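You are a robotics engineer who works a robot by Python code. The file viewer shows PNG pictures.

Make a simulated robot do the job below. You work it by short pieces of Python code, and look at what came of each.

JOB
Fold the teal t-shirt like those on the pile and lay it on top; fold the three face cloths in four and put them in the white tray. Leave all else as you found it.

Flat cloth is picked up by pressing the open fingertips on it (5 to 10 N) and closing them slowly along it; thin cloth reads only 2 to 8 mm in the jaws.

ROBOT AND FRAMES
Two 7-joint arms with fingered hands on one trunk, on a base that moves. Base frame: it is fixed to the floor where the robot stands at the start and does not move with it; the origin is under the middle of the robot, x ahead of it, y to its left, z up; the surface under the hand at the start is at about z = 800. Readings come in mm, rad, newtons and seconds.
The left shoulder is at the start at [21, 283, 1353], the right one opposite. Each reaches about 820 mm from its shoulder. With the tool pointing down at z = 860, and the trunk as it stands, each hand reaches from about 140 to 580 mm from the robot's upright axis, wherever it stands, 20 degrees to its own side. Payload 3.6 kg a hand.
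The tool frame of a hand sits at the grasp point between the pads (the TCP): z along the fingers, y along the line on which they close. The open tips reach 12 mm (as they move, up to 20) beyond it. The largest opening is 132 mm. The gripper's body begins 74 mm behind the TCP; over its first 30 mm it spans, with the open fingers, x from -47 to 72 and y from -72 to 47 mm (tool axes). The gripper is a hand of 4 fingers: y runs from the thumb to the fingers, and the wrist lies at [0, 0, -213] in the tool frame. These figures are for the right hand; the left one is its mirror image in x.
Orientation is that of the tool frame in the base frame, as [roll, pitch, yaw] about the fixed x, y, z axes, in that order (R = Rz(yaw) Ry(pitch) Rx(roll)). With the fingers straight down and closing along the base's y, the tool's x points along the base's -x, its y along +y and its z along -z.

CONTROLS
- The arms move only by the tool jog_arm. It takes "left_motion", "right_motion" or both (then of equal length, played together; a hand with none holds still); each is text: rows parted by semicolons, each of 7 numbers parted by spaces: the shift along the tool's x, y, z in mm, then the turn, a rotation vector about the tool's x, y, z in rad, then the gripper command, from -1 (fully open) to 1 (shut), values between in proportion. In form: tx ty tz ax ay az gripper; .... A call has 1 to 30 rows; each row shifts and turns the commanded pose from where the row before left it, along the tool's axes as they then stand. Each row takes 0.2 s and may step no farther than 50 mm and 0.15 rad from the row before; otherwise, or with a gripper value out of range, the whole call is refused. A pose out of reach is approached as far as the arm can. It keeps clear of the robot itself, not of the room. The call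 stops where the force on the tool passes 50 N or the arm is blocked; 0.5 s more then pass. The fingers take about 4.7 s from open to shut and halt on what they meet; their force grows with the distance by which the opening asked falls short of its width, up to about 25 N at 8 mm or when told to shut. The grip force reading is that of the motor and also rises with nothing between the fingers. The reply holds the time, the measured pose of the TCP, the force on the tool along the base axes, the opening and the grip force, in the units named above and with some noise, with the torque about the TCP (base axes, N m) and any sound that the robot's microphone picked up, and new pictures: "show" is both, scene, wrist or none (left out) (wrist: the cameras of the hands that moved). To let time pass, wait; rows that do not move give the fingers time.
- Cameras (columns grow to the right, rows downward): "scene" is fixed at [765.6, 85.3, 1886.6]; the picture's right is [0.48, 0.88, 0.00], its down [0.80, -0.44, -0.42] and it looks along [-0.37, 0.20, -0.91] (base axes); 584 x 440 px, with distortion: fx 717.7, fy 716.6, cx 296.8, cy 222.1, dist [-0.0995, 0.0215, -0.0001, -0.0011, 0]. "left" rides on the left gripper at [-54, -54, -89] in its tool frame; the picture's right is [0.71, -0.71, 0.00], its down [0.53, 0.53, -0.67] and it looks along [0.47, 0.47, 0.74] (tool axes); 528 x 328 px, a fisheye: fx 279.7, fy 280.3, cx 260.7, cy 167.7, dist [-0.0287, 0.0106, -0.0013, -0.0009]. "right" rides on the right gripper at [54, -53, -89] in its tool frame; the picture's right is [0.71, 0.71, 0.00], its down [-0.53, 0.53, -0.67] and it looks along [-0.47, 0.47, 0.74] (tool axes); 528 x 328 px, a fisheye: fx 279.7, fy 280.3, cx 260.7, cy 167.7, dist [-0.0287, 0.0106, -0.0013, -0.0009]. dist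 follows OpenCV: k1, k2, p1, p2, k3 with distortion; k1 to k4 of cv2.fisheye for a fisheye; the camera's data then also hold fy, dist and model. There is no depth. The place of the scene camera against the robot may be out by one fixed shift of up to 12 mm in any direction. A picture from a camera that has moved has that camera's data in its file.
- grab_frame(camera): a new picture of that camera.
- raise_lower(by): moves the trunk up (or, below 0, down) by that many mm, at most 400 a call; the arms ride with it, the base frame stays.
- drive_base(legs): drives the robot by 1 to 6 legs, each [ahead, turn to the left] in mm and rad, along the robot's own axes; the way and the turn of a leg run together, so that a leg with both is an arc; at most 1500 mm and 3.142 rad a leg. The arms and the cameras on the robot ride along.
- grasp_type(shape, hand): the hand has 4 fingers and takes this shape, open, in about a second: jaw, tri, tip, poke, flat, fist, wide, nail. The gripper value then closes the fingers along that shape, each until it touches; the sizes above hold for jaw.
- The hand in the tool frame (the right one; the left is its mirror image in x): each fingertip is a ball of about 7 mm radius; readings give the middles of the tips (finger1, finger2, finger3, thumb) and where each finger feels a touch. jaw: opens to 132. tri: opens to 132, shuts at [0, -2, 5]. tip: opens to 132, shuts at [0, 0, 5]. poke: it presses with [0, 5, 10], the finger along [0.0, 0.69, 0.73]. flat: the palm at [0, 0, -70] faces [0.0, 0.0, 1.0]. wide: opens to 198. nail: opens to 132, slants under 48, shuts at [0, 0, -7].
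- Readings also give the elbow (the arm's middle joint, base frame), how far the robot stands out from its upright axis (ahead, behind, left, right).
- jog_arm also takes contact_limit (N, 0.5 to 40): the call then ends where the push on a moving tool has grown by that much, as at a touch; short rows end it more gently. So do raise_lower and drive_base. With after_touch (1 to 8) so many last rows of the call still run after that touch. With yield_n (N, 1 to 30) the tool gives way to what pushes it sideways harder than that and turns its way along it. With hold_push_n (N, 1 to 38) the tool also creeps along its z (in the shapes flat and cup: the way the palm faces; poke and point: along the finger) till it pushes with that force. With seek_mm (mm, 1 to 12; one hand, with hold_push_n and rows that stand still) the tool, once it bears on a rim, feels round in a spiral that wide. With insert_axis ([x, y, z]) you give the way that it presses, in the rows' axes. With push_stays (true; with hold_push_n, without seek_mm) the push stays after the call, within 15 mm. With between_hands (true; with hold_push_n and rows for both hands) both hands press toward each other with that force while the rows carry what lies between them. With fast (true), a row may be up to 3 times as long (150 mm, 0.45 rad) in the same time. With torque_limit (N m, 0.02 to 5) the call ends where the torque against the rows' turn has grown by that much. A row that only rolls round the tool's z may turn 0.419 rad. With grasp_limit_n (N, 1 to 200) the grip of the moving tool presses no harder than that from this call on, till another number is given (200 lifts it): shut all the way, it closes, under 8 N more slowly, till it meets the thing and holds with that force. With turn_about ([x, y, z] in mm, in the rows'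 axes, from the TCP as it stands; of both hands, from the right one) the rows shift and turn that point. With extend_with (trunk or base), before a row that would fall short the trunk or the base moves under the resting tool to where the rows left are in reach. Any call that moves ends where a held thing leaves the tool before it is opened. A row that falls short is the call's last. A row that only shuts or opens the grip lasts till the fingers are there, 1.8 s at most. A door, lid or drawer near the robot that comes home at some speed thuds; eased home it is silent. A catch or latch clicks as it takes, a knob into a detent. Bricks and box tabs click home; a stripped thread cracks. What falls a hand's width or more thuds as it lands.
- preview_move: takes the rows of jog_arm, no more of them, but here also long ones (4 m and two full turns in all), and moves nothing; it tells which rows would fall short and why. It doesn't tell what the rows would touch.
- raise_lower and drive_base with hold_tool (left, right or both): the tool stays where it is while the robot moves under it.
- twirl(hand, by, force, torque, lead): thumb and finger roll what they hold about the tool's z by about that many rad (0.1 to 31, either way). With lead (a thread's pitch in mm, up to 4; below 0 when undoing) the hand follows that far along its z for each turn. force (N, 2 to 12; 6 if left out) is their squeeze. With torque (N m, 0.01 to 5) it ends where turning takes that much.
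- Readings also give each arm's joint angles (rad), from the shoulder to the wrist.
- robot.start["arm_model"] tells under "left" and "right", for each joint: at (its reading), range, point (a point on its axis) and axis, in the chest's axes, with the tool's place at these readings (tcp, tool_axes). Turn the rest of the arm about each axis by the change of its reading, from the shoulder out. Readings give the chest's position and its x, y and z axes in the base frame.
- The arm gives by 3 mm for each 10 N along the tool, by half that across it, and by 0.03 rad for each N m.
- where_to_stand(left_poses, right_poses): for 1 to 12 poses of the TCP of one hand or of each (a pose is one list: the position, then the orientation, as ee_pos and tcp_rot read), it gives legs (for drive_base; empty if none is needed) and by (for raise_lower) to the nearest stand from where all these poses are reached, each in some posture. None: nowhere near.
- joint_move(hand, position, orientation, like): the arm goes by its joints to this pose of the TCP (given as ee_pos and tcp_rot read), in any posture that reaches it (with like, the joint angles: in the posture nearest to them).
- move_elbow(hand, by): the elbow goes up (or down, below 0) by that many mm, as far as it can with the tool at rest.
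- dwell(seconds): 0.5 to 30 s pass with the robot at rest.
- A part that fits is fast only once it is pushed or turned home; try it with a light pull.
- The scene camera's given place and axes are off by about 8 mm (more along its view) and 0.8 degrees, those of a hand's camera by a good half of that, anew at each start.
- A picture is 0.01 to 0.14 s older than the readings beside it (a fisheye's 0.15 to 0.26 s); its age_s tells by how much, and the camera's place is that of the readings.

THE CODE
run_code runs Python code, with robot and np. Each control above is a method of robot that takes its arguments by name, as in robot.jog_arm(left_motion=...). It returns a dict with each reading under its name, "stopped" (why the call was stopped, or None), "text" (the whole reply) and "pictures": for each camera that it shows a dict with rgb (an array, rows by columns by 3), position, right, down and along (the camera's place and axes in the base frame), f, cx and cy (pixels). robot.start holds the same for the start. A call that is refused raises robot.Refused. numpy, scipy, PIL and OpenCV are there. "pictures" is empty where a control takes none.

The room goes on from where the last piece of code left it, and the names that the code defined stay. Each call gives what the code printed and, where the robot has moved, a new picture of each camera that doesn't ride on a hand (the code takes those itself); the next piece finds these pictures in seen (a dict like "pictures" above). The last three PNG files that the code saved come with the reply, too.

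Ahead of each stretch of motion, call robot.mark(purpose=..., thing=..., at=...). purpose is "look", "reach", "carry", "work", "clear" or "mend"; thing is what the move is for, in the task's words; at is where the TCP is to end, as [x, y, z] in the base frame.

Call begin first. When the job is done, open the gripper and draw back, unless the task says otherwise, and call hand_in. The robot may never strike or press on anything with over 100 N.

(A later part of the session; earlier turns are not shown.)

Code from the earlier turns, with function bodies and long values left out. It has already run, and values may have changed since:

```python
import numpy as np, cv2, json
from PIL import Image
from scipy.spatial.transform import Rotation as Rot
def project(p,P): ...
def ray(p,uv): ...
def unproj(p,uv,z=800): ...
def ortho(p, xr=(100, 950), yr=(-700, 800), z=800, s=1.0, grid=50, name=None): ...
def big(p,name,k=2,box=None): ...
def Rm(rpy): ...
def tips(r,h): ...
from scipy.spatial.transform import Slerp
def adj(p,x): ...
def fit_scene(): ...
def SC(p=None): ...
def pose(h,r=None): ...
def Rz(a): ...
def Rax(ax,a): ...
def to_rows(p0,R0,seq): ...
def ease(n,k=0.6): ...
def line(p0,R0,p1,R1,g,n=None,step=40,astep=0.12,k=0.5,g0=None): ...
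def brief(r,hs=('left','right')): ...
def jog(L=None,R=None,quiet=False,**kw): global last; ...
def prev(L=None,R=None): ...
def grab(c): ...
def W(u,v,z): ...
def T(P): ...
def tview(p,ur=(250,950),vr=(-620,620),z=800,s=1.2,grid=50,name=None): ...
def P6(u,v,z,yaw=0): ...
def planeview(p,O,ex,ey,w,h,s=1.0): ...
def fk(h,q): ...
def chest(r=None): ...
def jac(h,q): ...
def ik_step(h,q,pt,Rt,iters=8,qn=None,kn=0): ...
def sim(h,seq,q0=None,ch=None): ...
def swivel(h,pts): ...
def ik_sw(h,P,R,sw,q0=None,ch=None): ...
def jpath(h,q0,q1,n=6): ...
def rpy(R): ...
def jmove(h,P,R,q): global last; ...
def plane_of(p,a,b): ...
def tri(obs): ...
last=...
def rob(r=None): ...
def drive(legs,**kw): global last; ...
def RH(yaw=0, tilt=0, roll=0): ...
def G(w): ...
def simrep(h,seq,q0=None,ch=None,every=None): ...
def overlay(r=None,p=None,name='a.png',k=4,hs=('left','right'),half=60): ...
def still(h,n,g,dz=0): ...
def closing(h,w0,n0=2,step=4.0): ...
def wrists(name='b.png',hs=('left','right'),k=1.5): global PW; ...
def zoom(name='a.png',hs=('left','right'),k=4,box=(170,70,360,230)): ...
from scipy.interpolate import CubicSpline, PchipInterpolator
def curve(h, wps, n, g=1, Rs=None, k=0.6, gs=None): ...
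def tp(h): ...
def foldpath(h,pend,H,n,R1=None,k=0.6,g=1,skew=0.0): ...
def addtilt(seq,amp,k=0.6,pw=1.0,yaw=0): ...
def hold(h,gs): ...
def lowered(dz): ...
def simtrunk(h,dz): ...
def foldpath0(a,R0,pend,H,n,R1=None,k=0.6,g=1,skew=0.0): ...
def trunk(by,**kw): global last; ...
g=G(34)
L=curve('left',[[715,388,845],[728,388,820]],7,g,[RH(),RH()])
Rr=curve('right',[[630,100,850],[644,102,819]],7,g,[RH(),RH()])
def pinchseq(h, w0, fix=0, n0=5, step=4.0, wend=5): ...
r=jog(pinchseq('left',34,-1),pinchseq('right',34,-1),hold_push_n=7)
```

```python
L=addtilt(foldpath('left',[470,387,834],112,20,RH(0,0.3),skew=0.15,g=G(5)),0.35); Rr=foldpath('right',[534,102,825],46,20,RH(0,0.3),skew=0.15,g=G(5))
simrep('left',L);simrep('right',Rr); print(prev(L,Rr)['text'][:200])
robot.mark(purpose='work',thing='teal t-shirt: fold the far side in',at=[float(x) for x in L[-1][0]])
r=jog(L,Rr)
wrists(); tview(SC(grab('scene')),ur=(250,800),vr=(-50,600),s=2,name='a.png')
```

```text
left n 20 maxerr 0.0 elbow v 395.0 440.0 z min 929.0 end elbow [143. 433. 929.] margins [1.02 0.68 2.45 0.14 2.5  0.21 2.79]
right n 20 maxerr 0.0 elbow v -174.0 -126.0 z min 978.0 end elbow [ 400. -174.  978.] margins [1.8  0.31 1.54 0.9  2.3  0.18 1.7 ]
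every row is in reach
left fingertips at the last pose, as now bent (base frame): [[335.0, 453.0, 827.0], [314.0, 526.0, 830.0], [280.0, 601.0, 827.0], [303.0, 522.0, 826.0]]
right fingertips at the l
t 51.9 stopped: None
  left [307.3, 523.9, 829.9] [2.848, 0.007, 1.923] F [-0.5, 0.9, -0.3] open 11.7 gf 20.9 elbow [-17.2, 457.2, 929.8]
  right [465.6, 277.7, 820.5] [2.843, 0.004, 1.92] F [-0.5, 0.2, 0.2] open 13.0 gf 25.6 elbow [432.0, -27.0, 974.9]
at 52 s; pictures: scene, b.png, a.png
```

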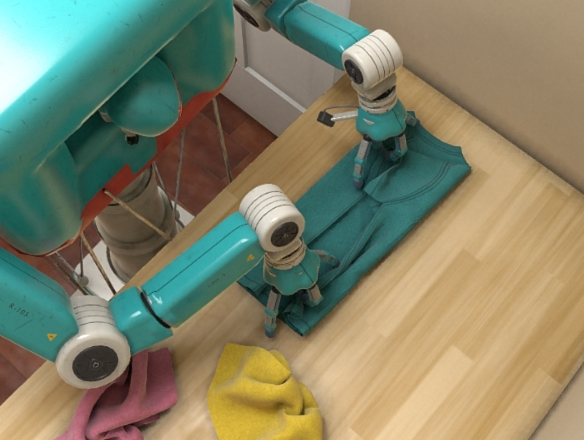

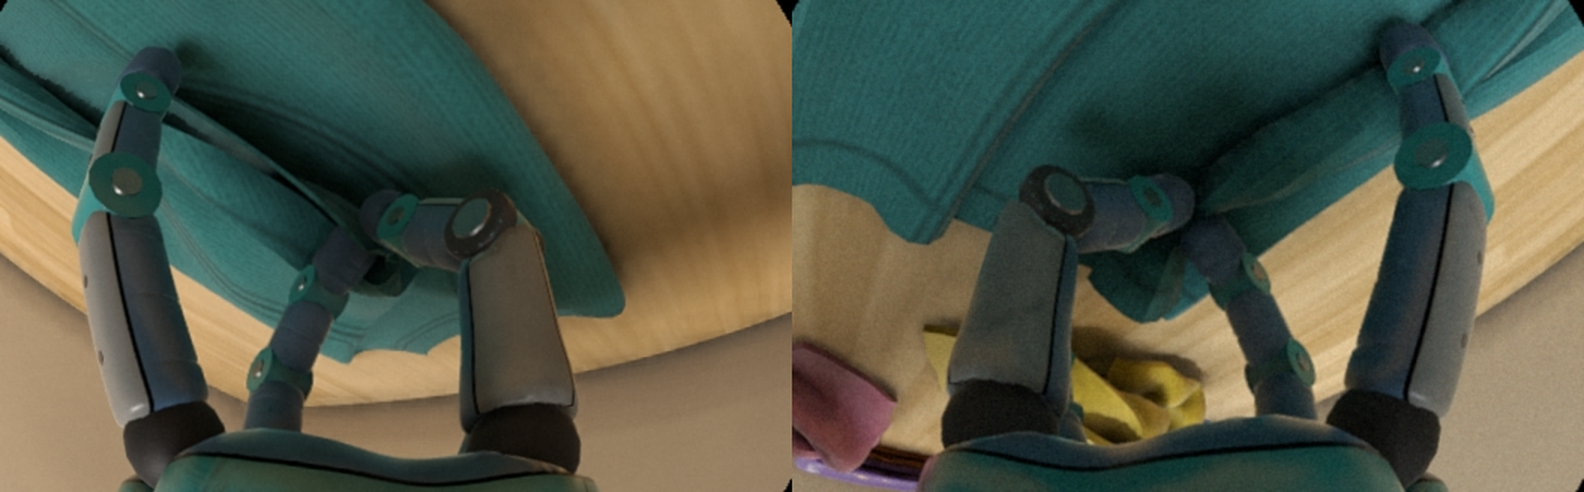

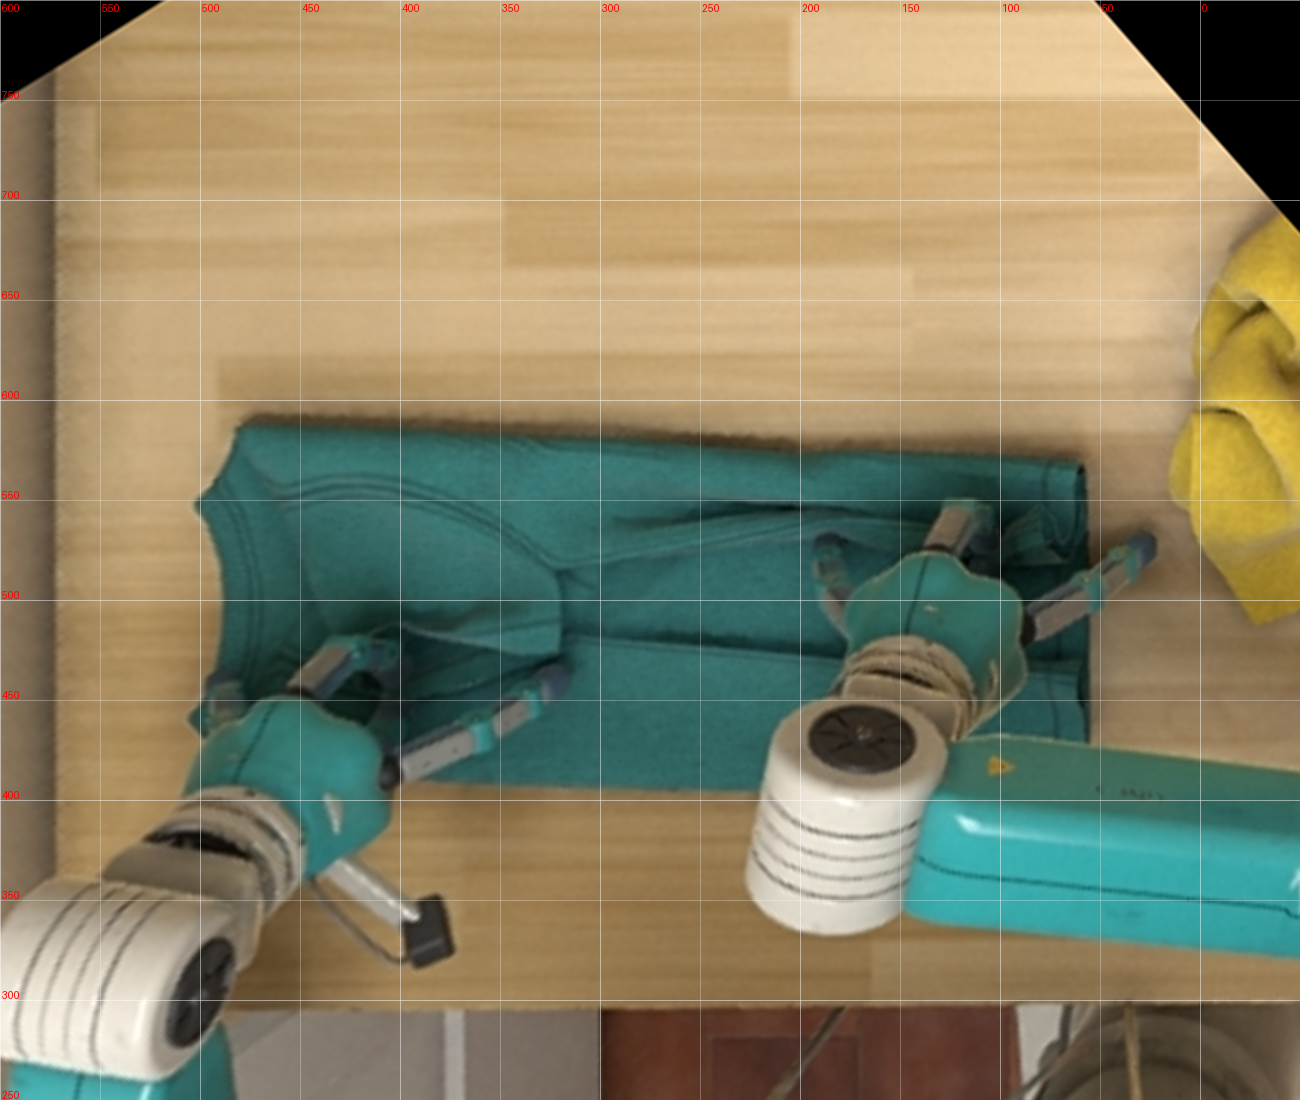

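```python
l,rr=tp('left'),tp('right'); print(l,rr)
g=G(30)
L=hold('left',[g])+curve('left',[l+[-20,0,0],l+[-45,0,4],[420,400,865],[470,455,870]],18,g,[RH(0,0.3),RH(0,0.25),RH(0.3,0.15),RH(1.2,0)])
Rr=hold('right',[g])+curve('right',[rr+[-22,0,1],rr+[-48,0,7],[455,70,865],[420,-60,895]],18,g,[RH(0,0.3),RH(0,0.25),RH(0,0.2),RH(0,0.2)])
simrep('left',L);simrep('right',Rr); print(prev(L,Rr)['text'][:100])
def maxstep(h,seq):
    p,R=pose(h); m=0;a=0
    for q,Q,g in seq:
        m=max(m,np.linalg.norm(q-p)); a=max(a,np.linalg.norm(Rot.from_matrix(R.T@Q).as_rotvec())); p,R=q,Q
    return round(m,1),round(a,3)
print(maxstep('left',L),maxstep('right',Rr))
```

```text
[467.92639702 387.23298797 829.9       ] [532.49317937 101.74312717 820.5       ]
left n 19 maxerr 17.1 elbow v 426.0 529.0 z min 928.0 end elbow [208. 529. 985.] margins [0.92 0.72 2.47 0.13 2.09 0.02 1.45]
right n 19 maxerr 13.0 elbow v -332.0 -173.0 z min 959.0 end elbow [ 433. -332. 1022.] margins [1.69 0.39 1.35 0.08 2.17 0.02 1.21]
every row is in reach
left fingertips at the last pose, as now bent (base frame): [[363.0, 586.0, 86
(np.float64(14.5), np.float64(0.137)) (np.float64(19.6), np.float64(0.024))
at 52 s; pictures: scene
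```

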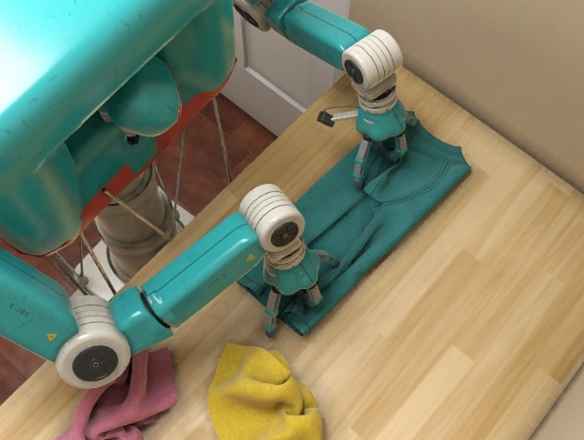

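```python
L=hold('left',[g])+curve('left',[l+[-20,0,0],l+[-42,0,4],l+[-55,0,25]],8,g,[RH(0,0.3)]*3)
Rr=hold('right',[g])+curve('right',[rr+[-22,0,1],rr+[-46,0,7],rr+[-60,0,35]],8,g,[RH(0,0.3)]*3)
simrep('left',L);simrep('right',Rr)
robot.mark(purpose='clear',thing='teal t-shirt, far flap',at=[float(x) for x in L[-1][0]])
r=jog(L,Rr)
trunk(170,hold_tool='both')
wrists(); tview(SC(grab('scene')),ur=(250,800),vr=(-50,600),s=2,name='a.png')
```

```text
left n 9 maxerr 0.0 elbow v 435.0 438.0 z min 930.0 end elbow [ 91. 438. 939.] margins [0.87 0.76 2.47 0.06 2.52 0.21 2.79]
right n 9 maxerr 0.0 elbow v -176.0 -170.0 z min 962.0 end elbow [ 378. -170.  964.] margins [1.71 0.38 1.47 0.71 2.62 0.05 1.62]
t 55.5 stopped: None
  left [256.5, 504.8, 854.7] [2.843, 0.002, 1.923] F [-0.4, 1.3, -0.4] open 30.4 gf 0.1 elbow [-61.0, 441.8, 935.0]
  right [409.9, 256.9, 856.3] [2.847, 0.005, 1.922] F [-0.1, 0.1, 0.0] open 29.9 gf 0.1 elbow [416.0, -27.9, 964.0]
t 58.7 stopped: None
  left [256.4, 505.4, 854.0] [2.843, 0.003, 1.925] F [-0.9, 1.1, -0.7] open 30.4 gf 0.0 elbow [-78.9, 405.9, 1102.1]
  right [408.9, 256.9, 855.7] [2.843, 0.0, 1.918] F [-0.3, -0.1, 0.2] open 29.9 gf 0.0 elbow [386.0, -47.1, 1113.1]
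  chest [139.3, 100.8, 1387.8]
at 59 s; pictures: scene, b.png, a.png
```

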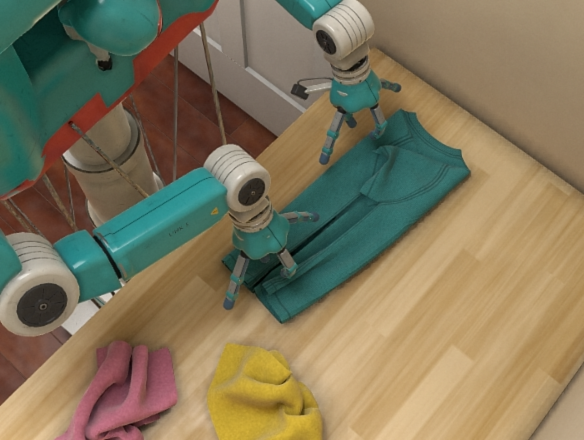

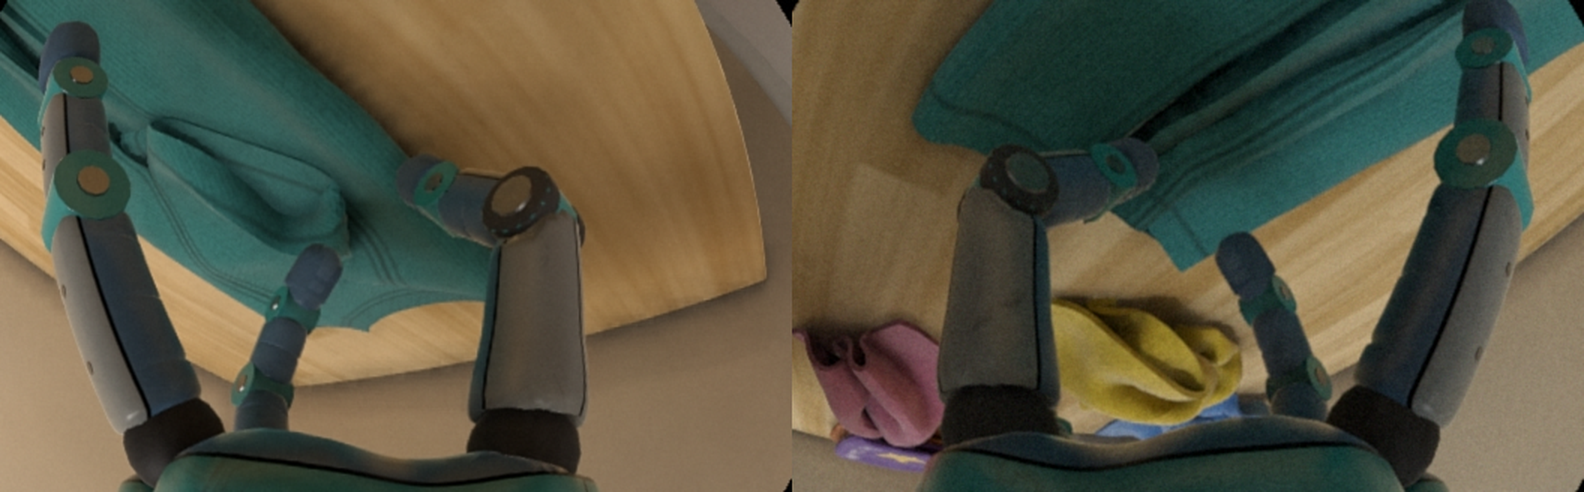

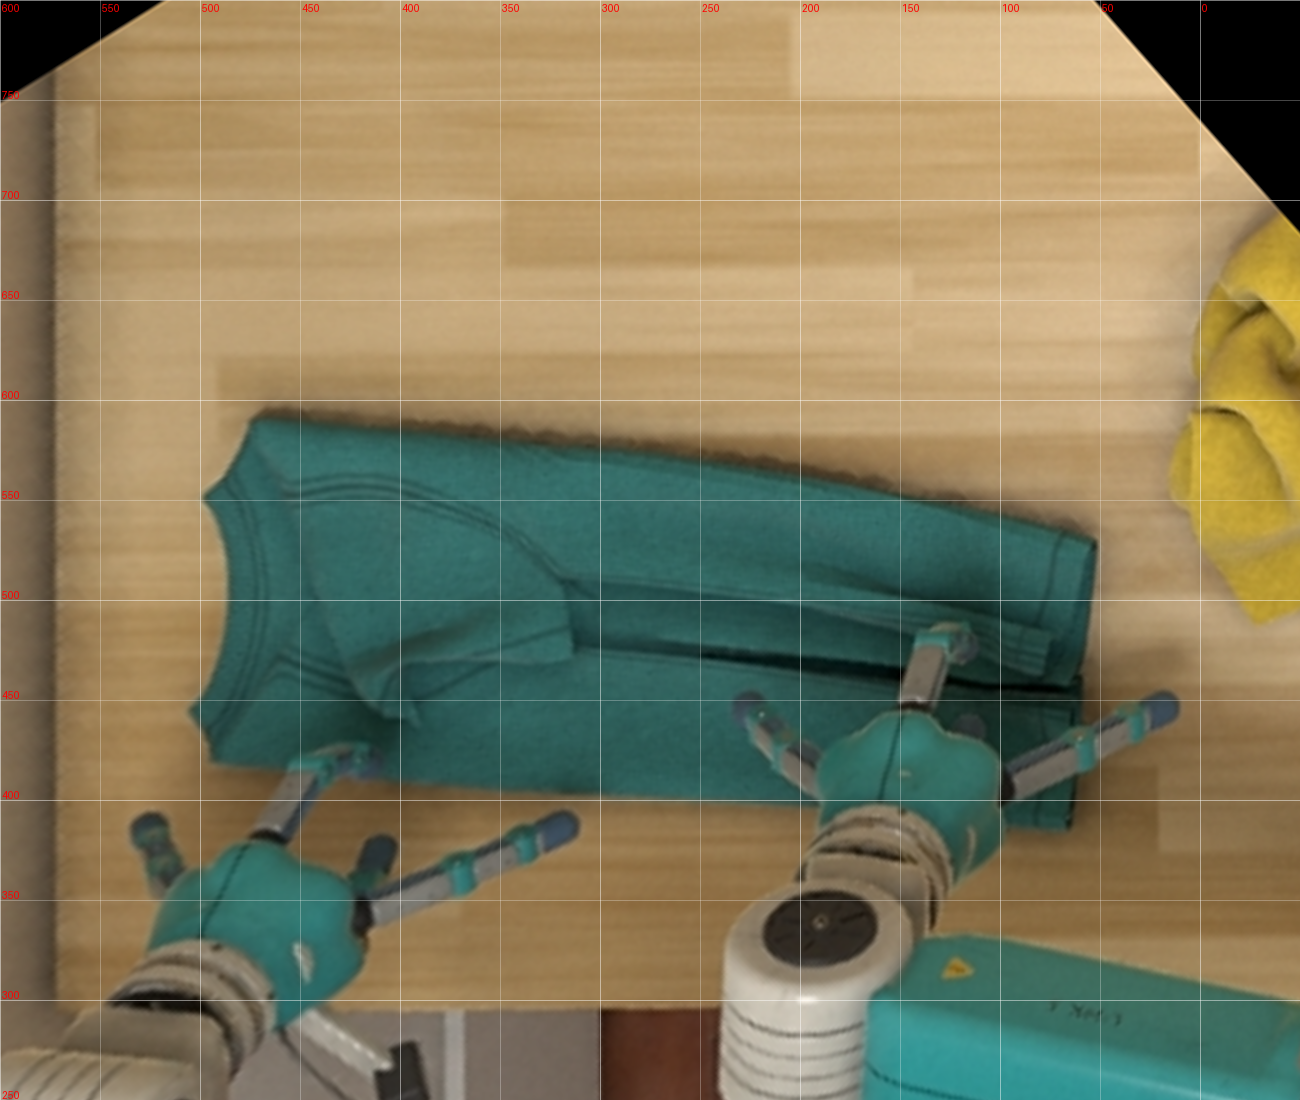

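```python
def enh(p,box,k,name,gam=0.7):
    im=Image.fromarray(p['rgb']).crop(box); a=np.array(im.resize((im.width*k,im.height*k),Image.LANCZOS)).astype(float)
    a=255*(a/np.percentile(a,99.5)).clip(0,1)**gam
    Image.fromarray(a.astype(np.uint8)).save(name)
def avg(c,n=4):
    ps=[grab(c) for _ in range(n)]; p=dict(ps[-1]); p['rgb']=np.mean([q['rgb'] for q in ps],0).round().astype(np.uint8)
    return SC(p) if c=='scene' else p
s=avg('scene'); enh(s,(200,90,490,340),5,'a.png'); enh(avg('right'),(60,0,528,230),3,'b.png',0.6); enh(avg('left'),(0,0,400,250),3,'c.png',0.6)
```

```text
at 59 s; pictures: a.png, b.png, c.png
```

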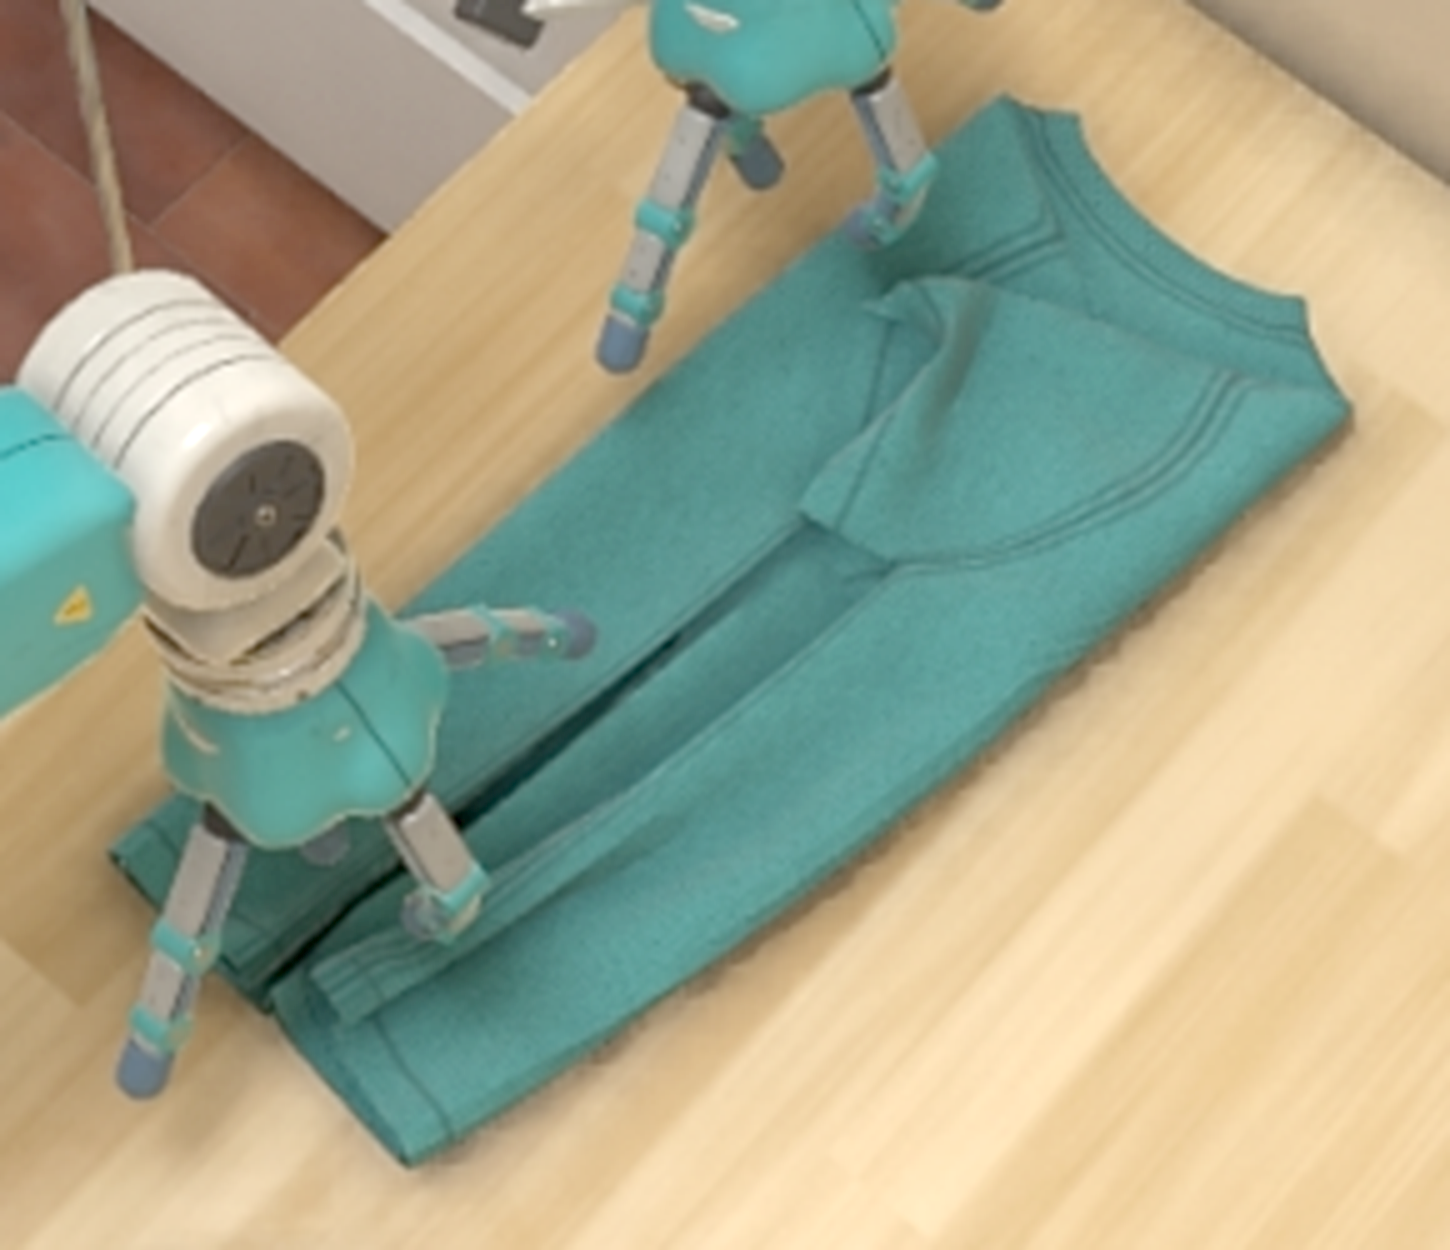

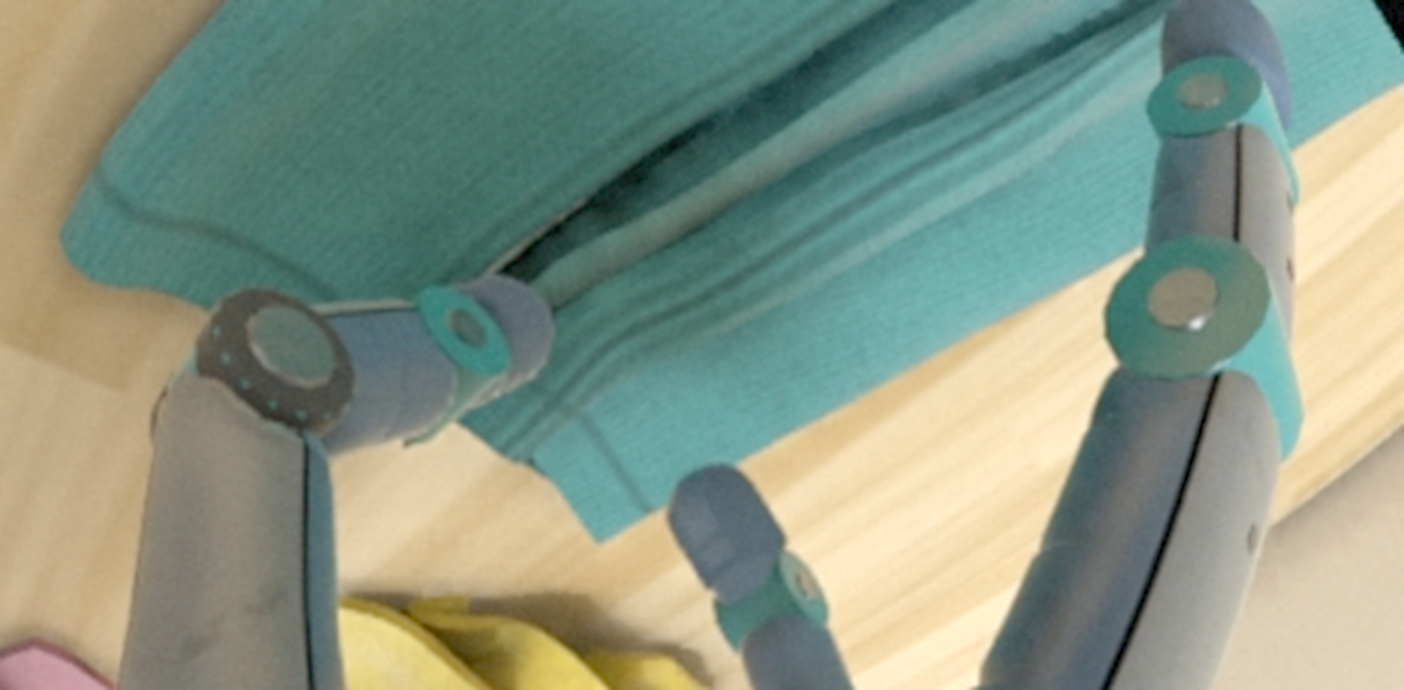

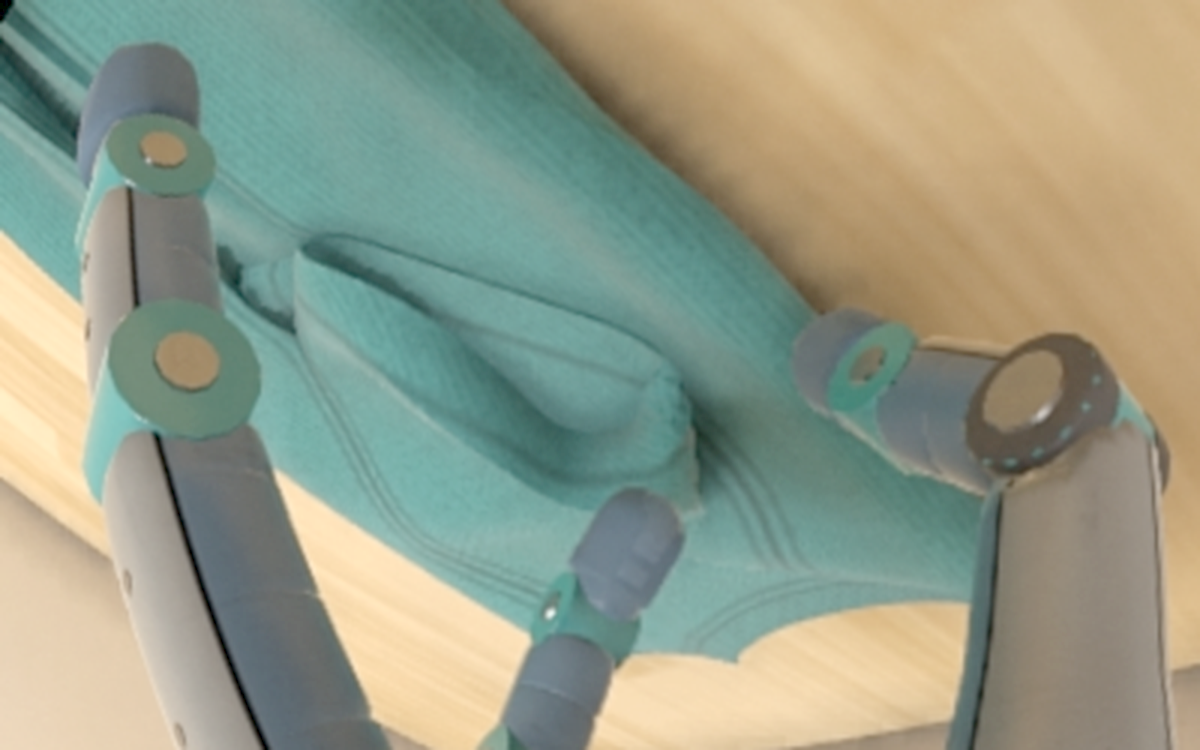

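```python
pl=grab('left'); pr=grab('right')
def Sx(x,y): return (200+x/5-.5,90+y/5-.5)
def Lx(x,y): return (x/3-.5,y/3-.5)
def tricurve(p1,uv1,p2,poly):
    # point uv1 in p1 against a polyline in p2
    best=None; poly=np.array(poly,float)
    for a,b in zip(poly[:-1],poly[1:]):
        for t in np.linspace(0,1,20):
            X,e=tri([(p1,uv1),(p2,a+(b-a)*t)])
            if best is None or e[0]<best[1][0]: best=(T(X).round(0),e)
    return best
for a,b in [((803,510),(300,245)),((870,310),(680,380)),((890,565),(298,335))]:
    X,e=tri([(s,Sx(*a)),(pl,Lx(*b))]); print(T(X).round(0),e)
poly=[Lx(*q) for q in [(297,262),(330,350),(430,425),(560,500),(690,512)]]
for a in [(850,455),(900,400),(940,345),(925,290)]: print(a,tricurve(s,Sx(*a),pl,poly))
poly=[Lx(*q) for q in [(305,240),(400,255),(500,300),(620,340),(680,380)]]
for a in [(850,425),(875,370)]: print('low',a,tricurve(s,Sx(*a),pl,poly))
def Rx_(x,y): return (60+x/3-.5,y/3-.5)
for a,b in [((410,1160),(600,540)),((110,855),(62,240)),((345,1020),(520,460))]:
    X,e=tri([(s,Sx(*a)),(pr,Rx_(*b))]); print(T(X).round(0),e)
```

```text
[479. 304. 822.] [0.1, 0.1]
[446. 381. 819.] [0.3, 0.3]
[513. 311. 819.] [1.2, 1.2]
(850, 455) (array([481., 324., 837.]), [0.0, 0.0])
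(900, 400) (array([481., 351., 837.]), [0.1, 0.1])
(940, 345) (array([477., 377., 837.]), [0.1, 0.1])
(925, 290) (array([461., 389., 838.]), [0.2, 0.2])
low (850, 425) (array([468., 344., 812.]), [0.2, 0.2])
low (875, 370) (array([460., 369., 809.]), [0.1, 0.1])
[532.  52. 815.] [1.5, 1.5]
[393.  64. 811.] [2.7, 2.7]
[488.  71. 822.] [1.5, 1.5]
at 59 s; pictures: none, as the robot has not moved
```

```python
def curve0(p0,R0,wps,n,g=1,Rs=None,k=0.6,gs=None):
    pts=np.array([np.array(p0,float)]+[np.array(w,float) for w in wps])
    d=np.r_[0,np.cumsum(np.maximum(np.linalg.norm(np.diff(pts,axis=0),axis=1),1e-3))]; d/=d[-1]
    f=PchipInterpolator(d,pts,axis=0); s=np.clip(ease(n,k),0,1)
    Rl=[R0]+(list(Rs) if Rs is not None else [R0]*len(wps))
    sl=Slerp(d,Rot.from_matrix(np.array(Rl)))
    if gs is None: gs=[g]*n
    return [(W(*f(t)),sl(t).as_matrix(),gg) for t,gg in zip(s,gs)]
def more(seq,wps,n,g=None,Rs=None,k=0.6,gs=None):
    return seq+curve0(T(seq[-1][0]),seq[-1][1],wps,n,seq[-1][2] if g is None else g,Rs,k,gs)
L=curve('left',[[470,370,868],[520,358,858],[528,356,836]],8,G(30),[RH(0,0.15),RH(0,0),RH(0,0)])
L=more(L,[[480,358,834],[432,360,833]],7)
L=more(L,[[425,375,858],[470,440,862],[496,478,838]],15,G(34),[RH(0.25),RH(1.05),RH(1.52)],k=0.2)
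Rr=curve('right',[[467,90,848],[467,86,836]],7,G(66),[RH(0,0.05),RH(0,0)])
Rr=more(Rr,[[467,86,816]],3)
ws=np.linspace(66,96,7)[1:]
Rr=Rr+[(W(467+(w-66)/2,86,816),RH(),G(w)) for w in ws]+[(W(482,86,816),RH(),G(96))]
Rr=more(Rr,[[482,86,845],[455,30,890],[420,-70,900]],13,None,[RH(),RH(0,0.1),RH(0,0.2)])
print(len(L),len(Rr),maxstep('left',L),maxstep('right',Rr)); simrep('left',L);simrep('right',Rr); print(prev(L,Rr)['text'][:100])
```

```text
30 30 (np.float64(25.4), np.float64(0.121)) (np.float64(25.0), np.float64(0.082))
left n 30 maxerr 0.0 elbow v 363.0 409.0 z min 1079.0 end elbow [ 232.  364. 1085.] margins [0.83 0.46 2.2  0.59 2.62 0.35 1.89]
right n 30 maxerr 0.0 elbow v -351.0 -160.0 z min 1107.0 end elbow [ 309. -351. 1117.] margins [1.4  0.33 1.34 0.48 2.42 0.38 1.6 ]
every row is in reach
left fingertips at the last pose, as now bent (base frame): [[395.0, 646.0, 85
at 59 s; pictures: scene
```

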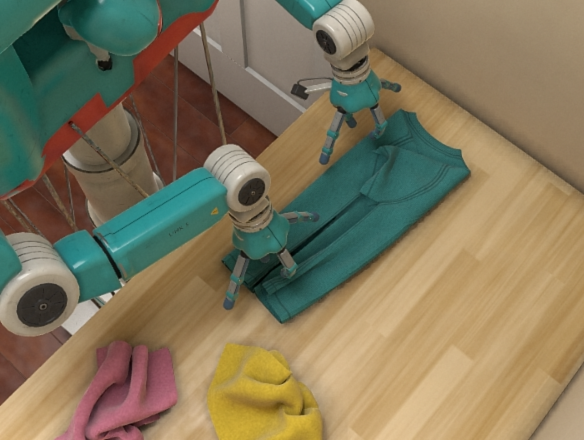

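```python
robot.mark(purpose='mend',thing='teal t-shirt: smooth the sleeve and the hem',at=[float(x) for x in L[-1][0]])
r=jog(L,Rr)
wrists(); s=avg('scene'); tview(s,ur=(250,800),vr=(-50,600),s=2,z=812,name='a.png'); enh(s,(200,90,490,340),4,'c.png')
```

```text
t 65.2 stopped: None
  left [303.5, 617.9, 838.8] [3.14, -0.002, -2.85] F [0.1, 0.1, 0.2] open 34.1 gf 0.1 elbow [94.1, 421.0, 1087.1]
  right [420.0, 77.7, 900.1] [2.951, -0.002, 1.927] F [0.0, -0.1, 0.0] open 95.0 gf 0.0 elbow [408.0, -225.0, 1119.0]
at 65 s; pictures: scene, b.png, a.png, c.png
```

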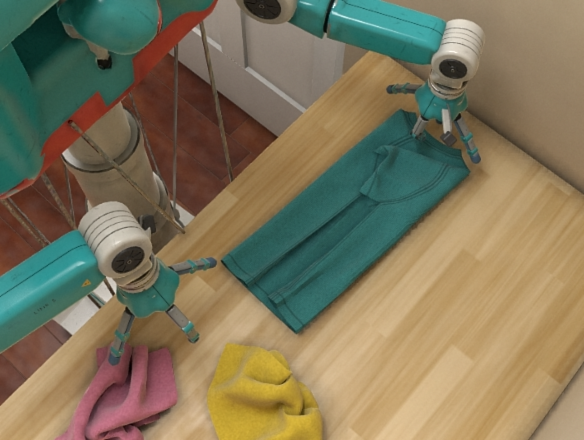

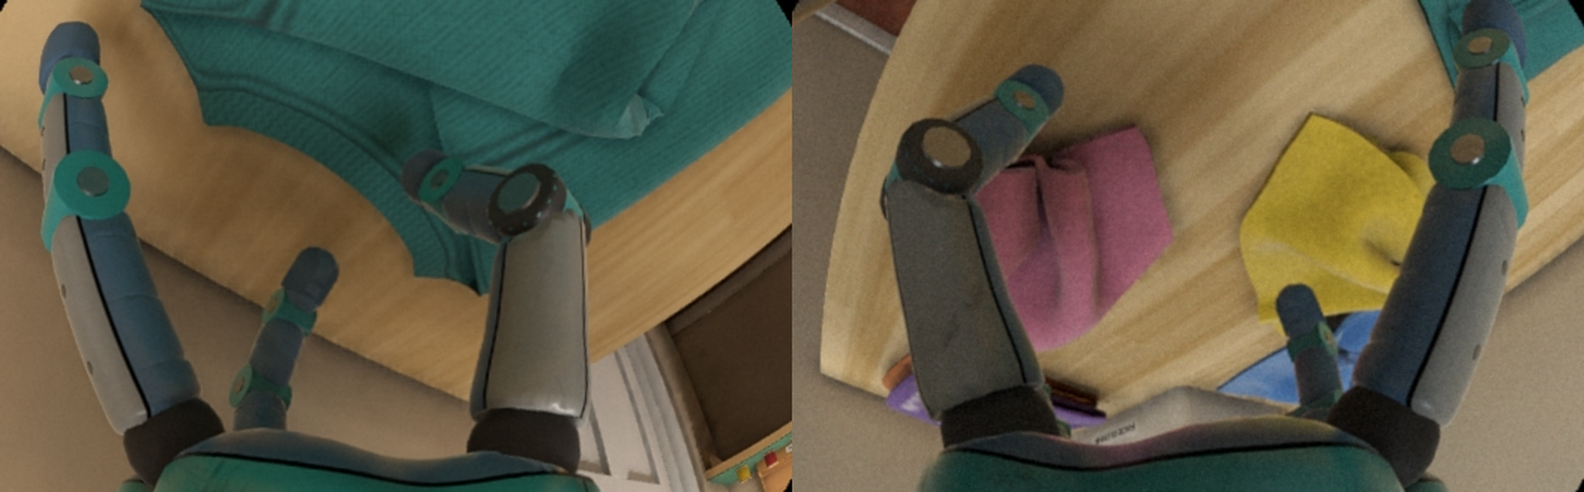

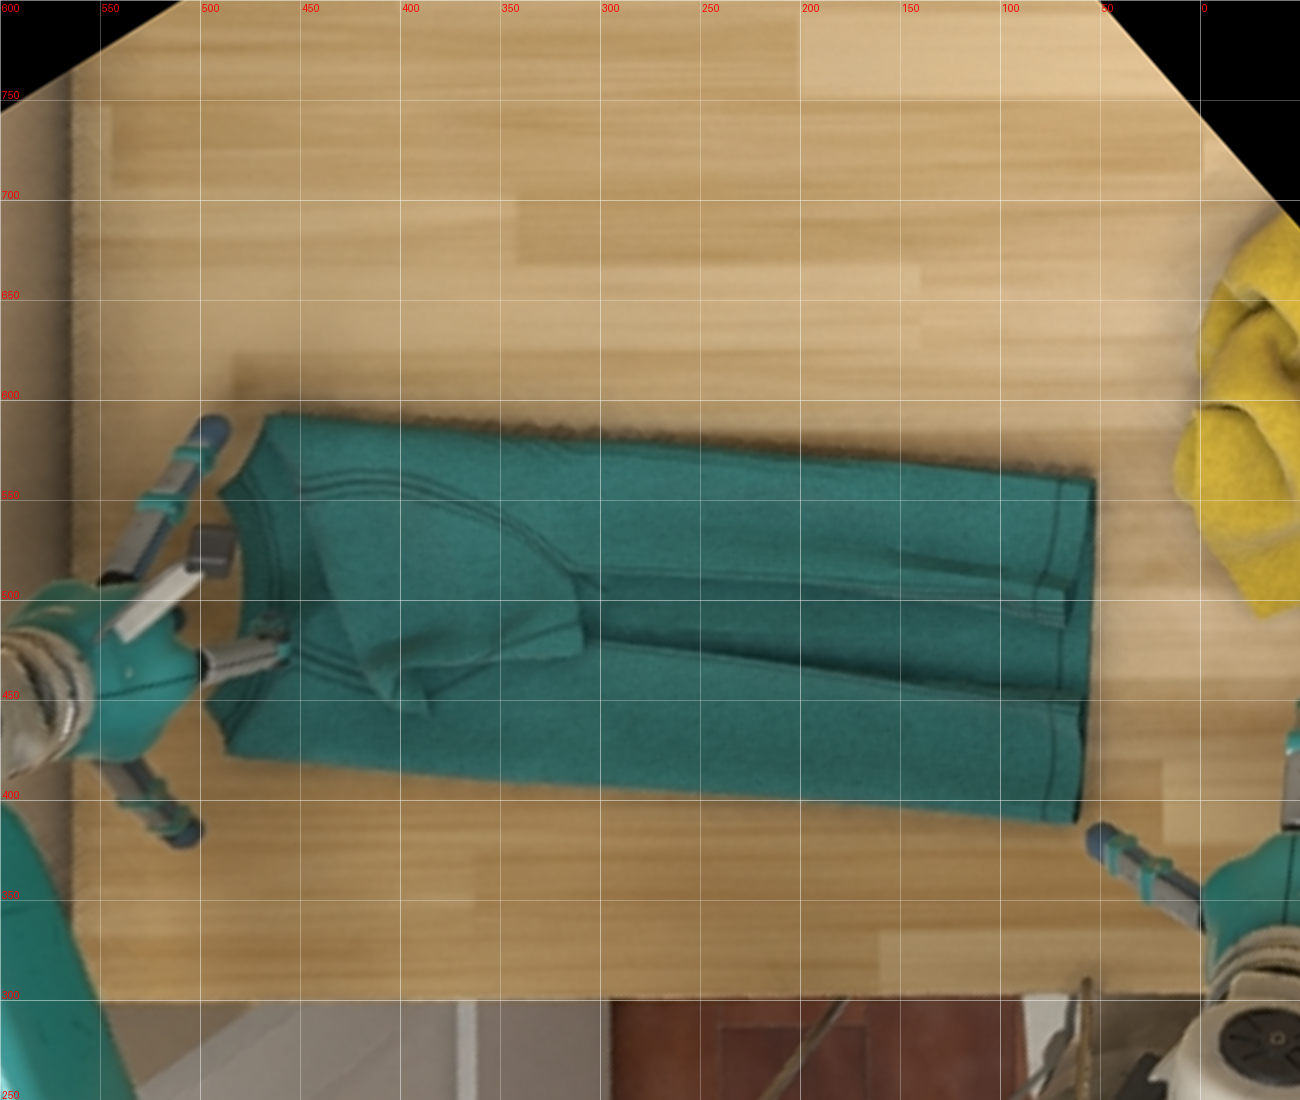

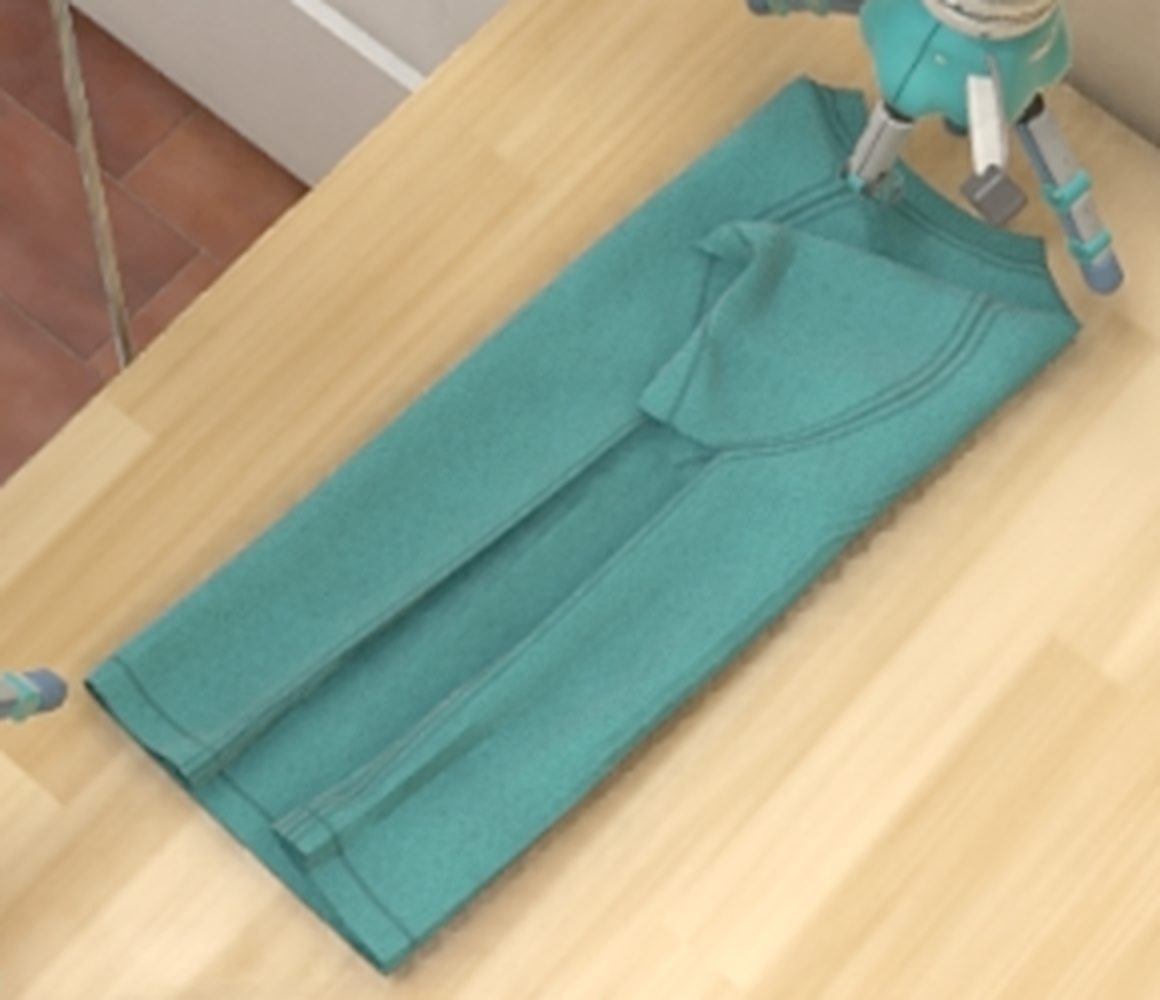

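```python
YS=np.pi/2-0.065
robot.mark(purpose='reach',thing='teal t-shirt, collar',at=[float(x) for x in W(500,466,813)])
L=curve('left',[[501,480,819]],3,G(34),[RH(YS)])
r=jog(L,None)
r=jog(pinchseq('left',34,-1,n0=5,wend=0),None,hold_push_n=7)
print(tp('left').round(1),r['left_fingertips'],r.get('left_touch'))
wrists(hs=('left',),k=2); zoom('c.png',hs=('left',)); tview(SC(grab('scene')),ur=(250,800),vr=(-50,600),s=2,z=812,name='a.png')
```

```text
t 66.1 stopped: None
  left [306.5, 622.9, 819.6] [3.14, -0.002, -2.85] F [0.2, 0.0, 0.0] open 34.1 gf 0.0 elbow [100.0, 427.2, 1089.8]
t 69.2 stopped: None
  left [311.2, 608.5, 811.5] [3.136, 0.005, -2.857] F [-1.0, 1.1, 8.0] open 8.4 gf 24.9 elbow [100.9, 418.0, 1088.0]
[500.5 465.4 811.5] [[-82.0, 0.0, 0.8], [0.2, 5.0, 0.6], [79.9, -0.1, 1.6], [0.3, -1.4, 1.0]] None
at 70 s; pictures: scene, b.png, c.png, a.png
```

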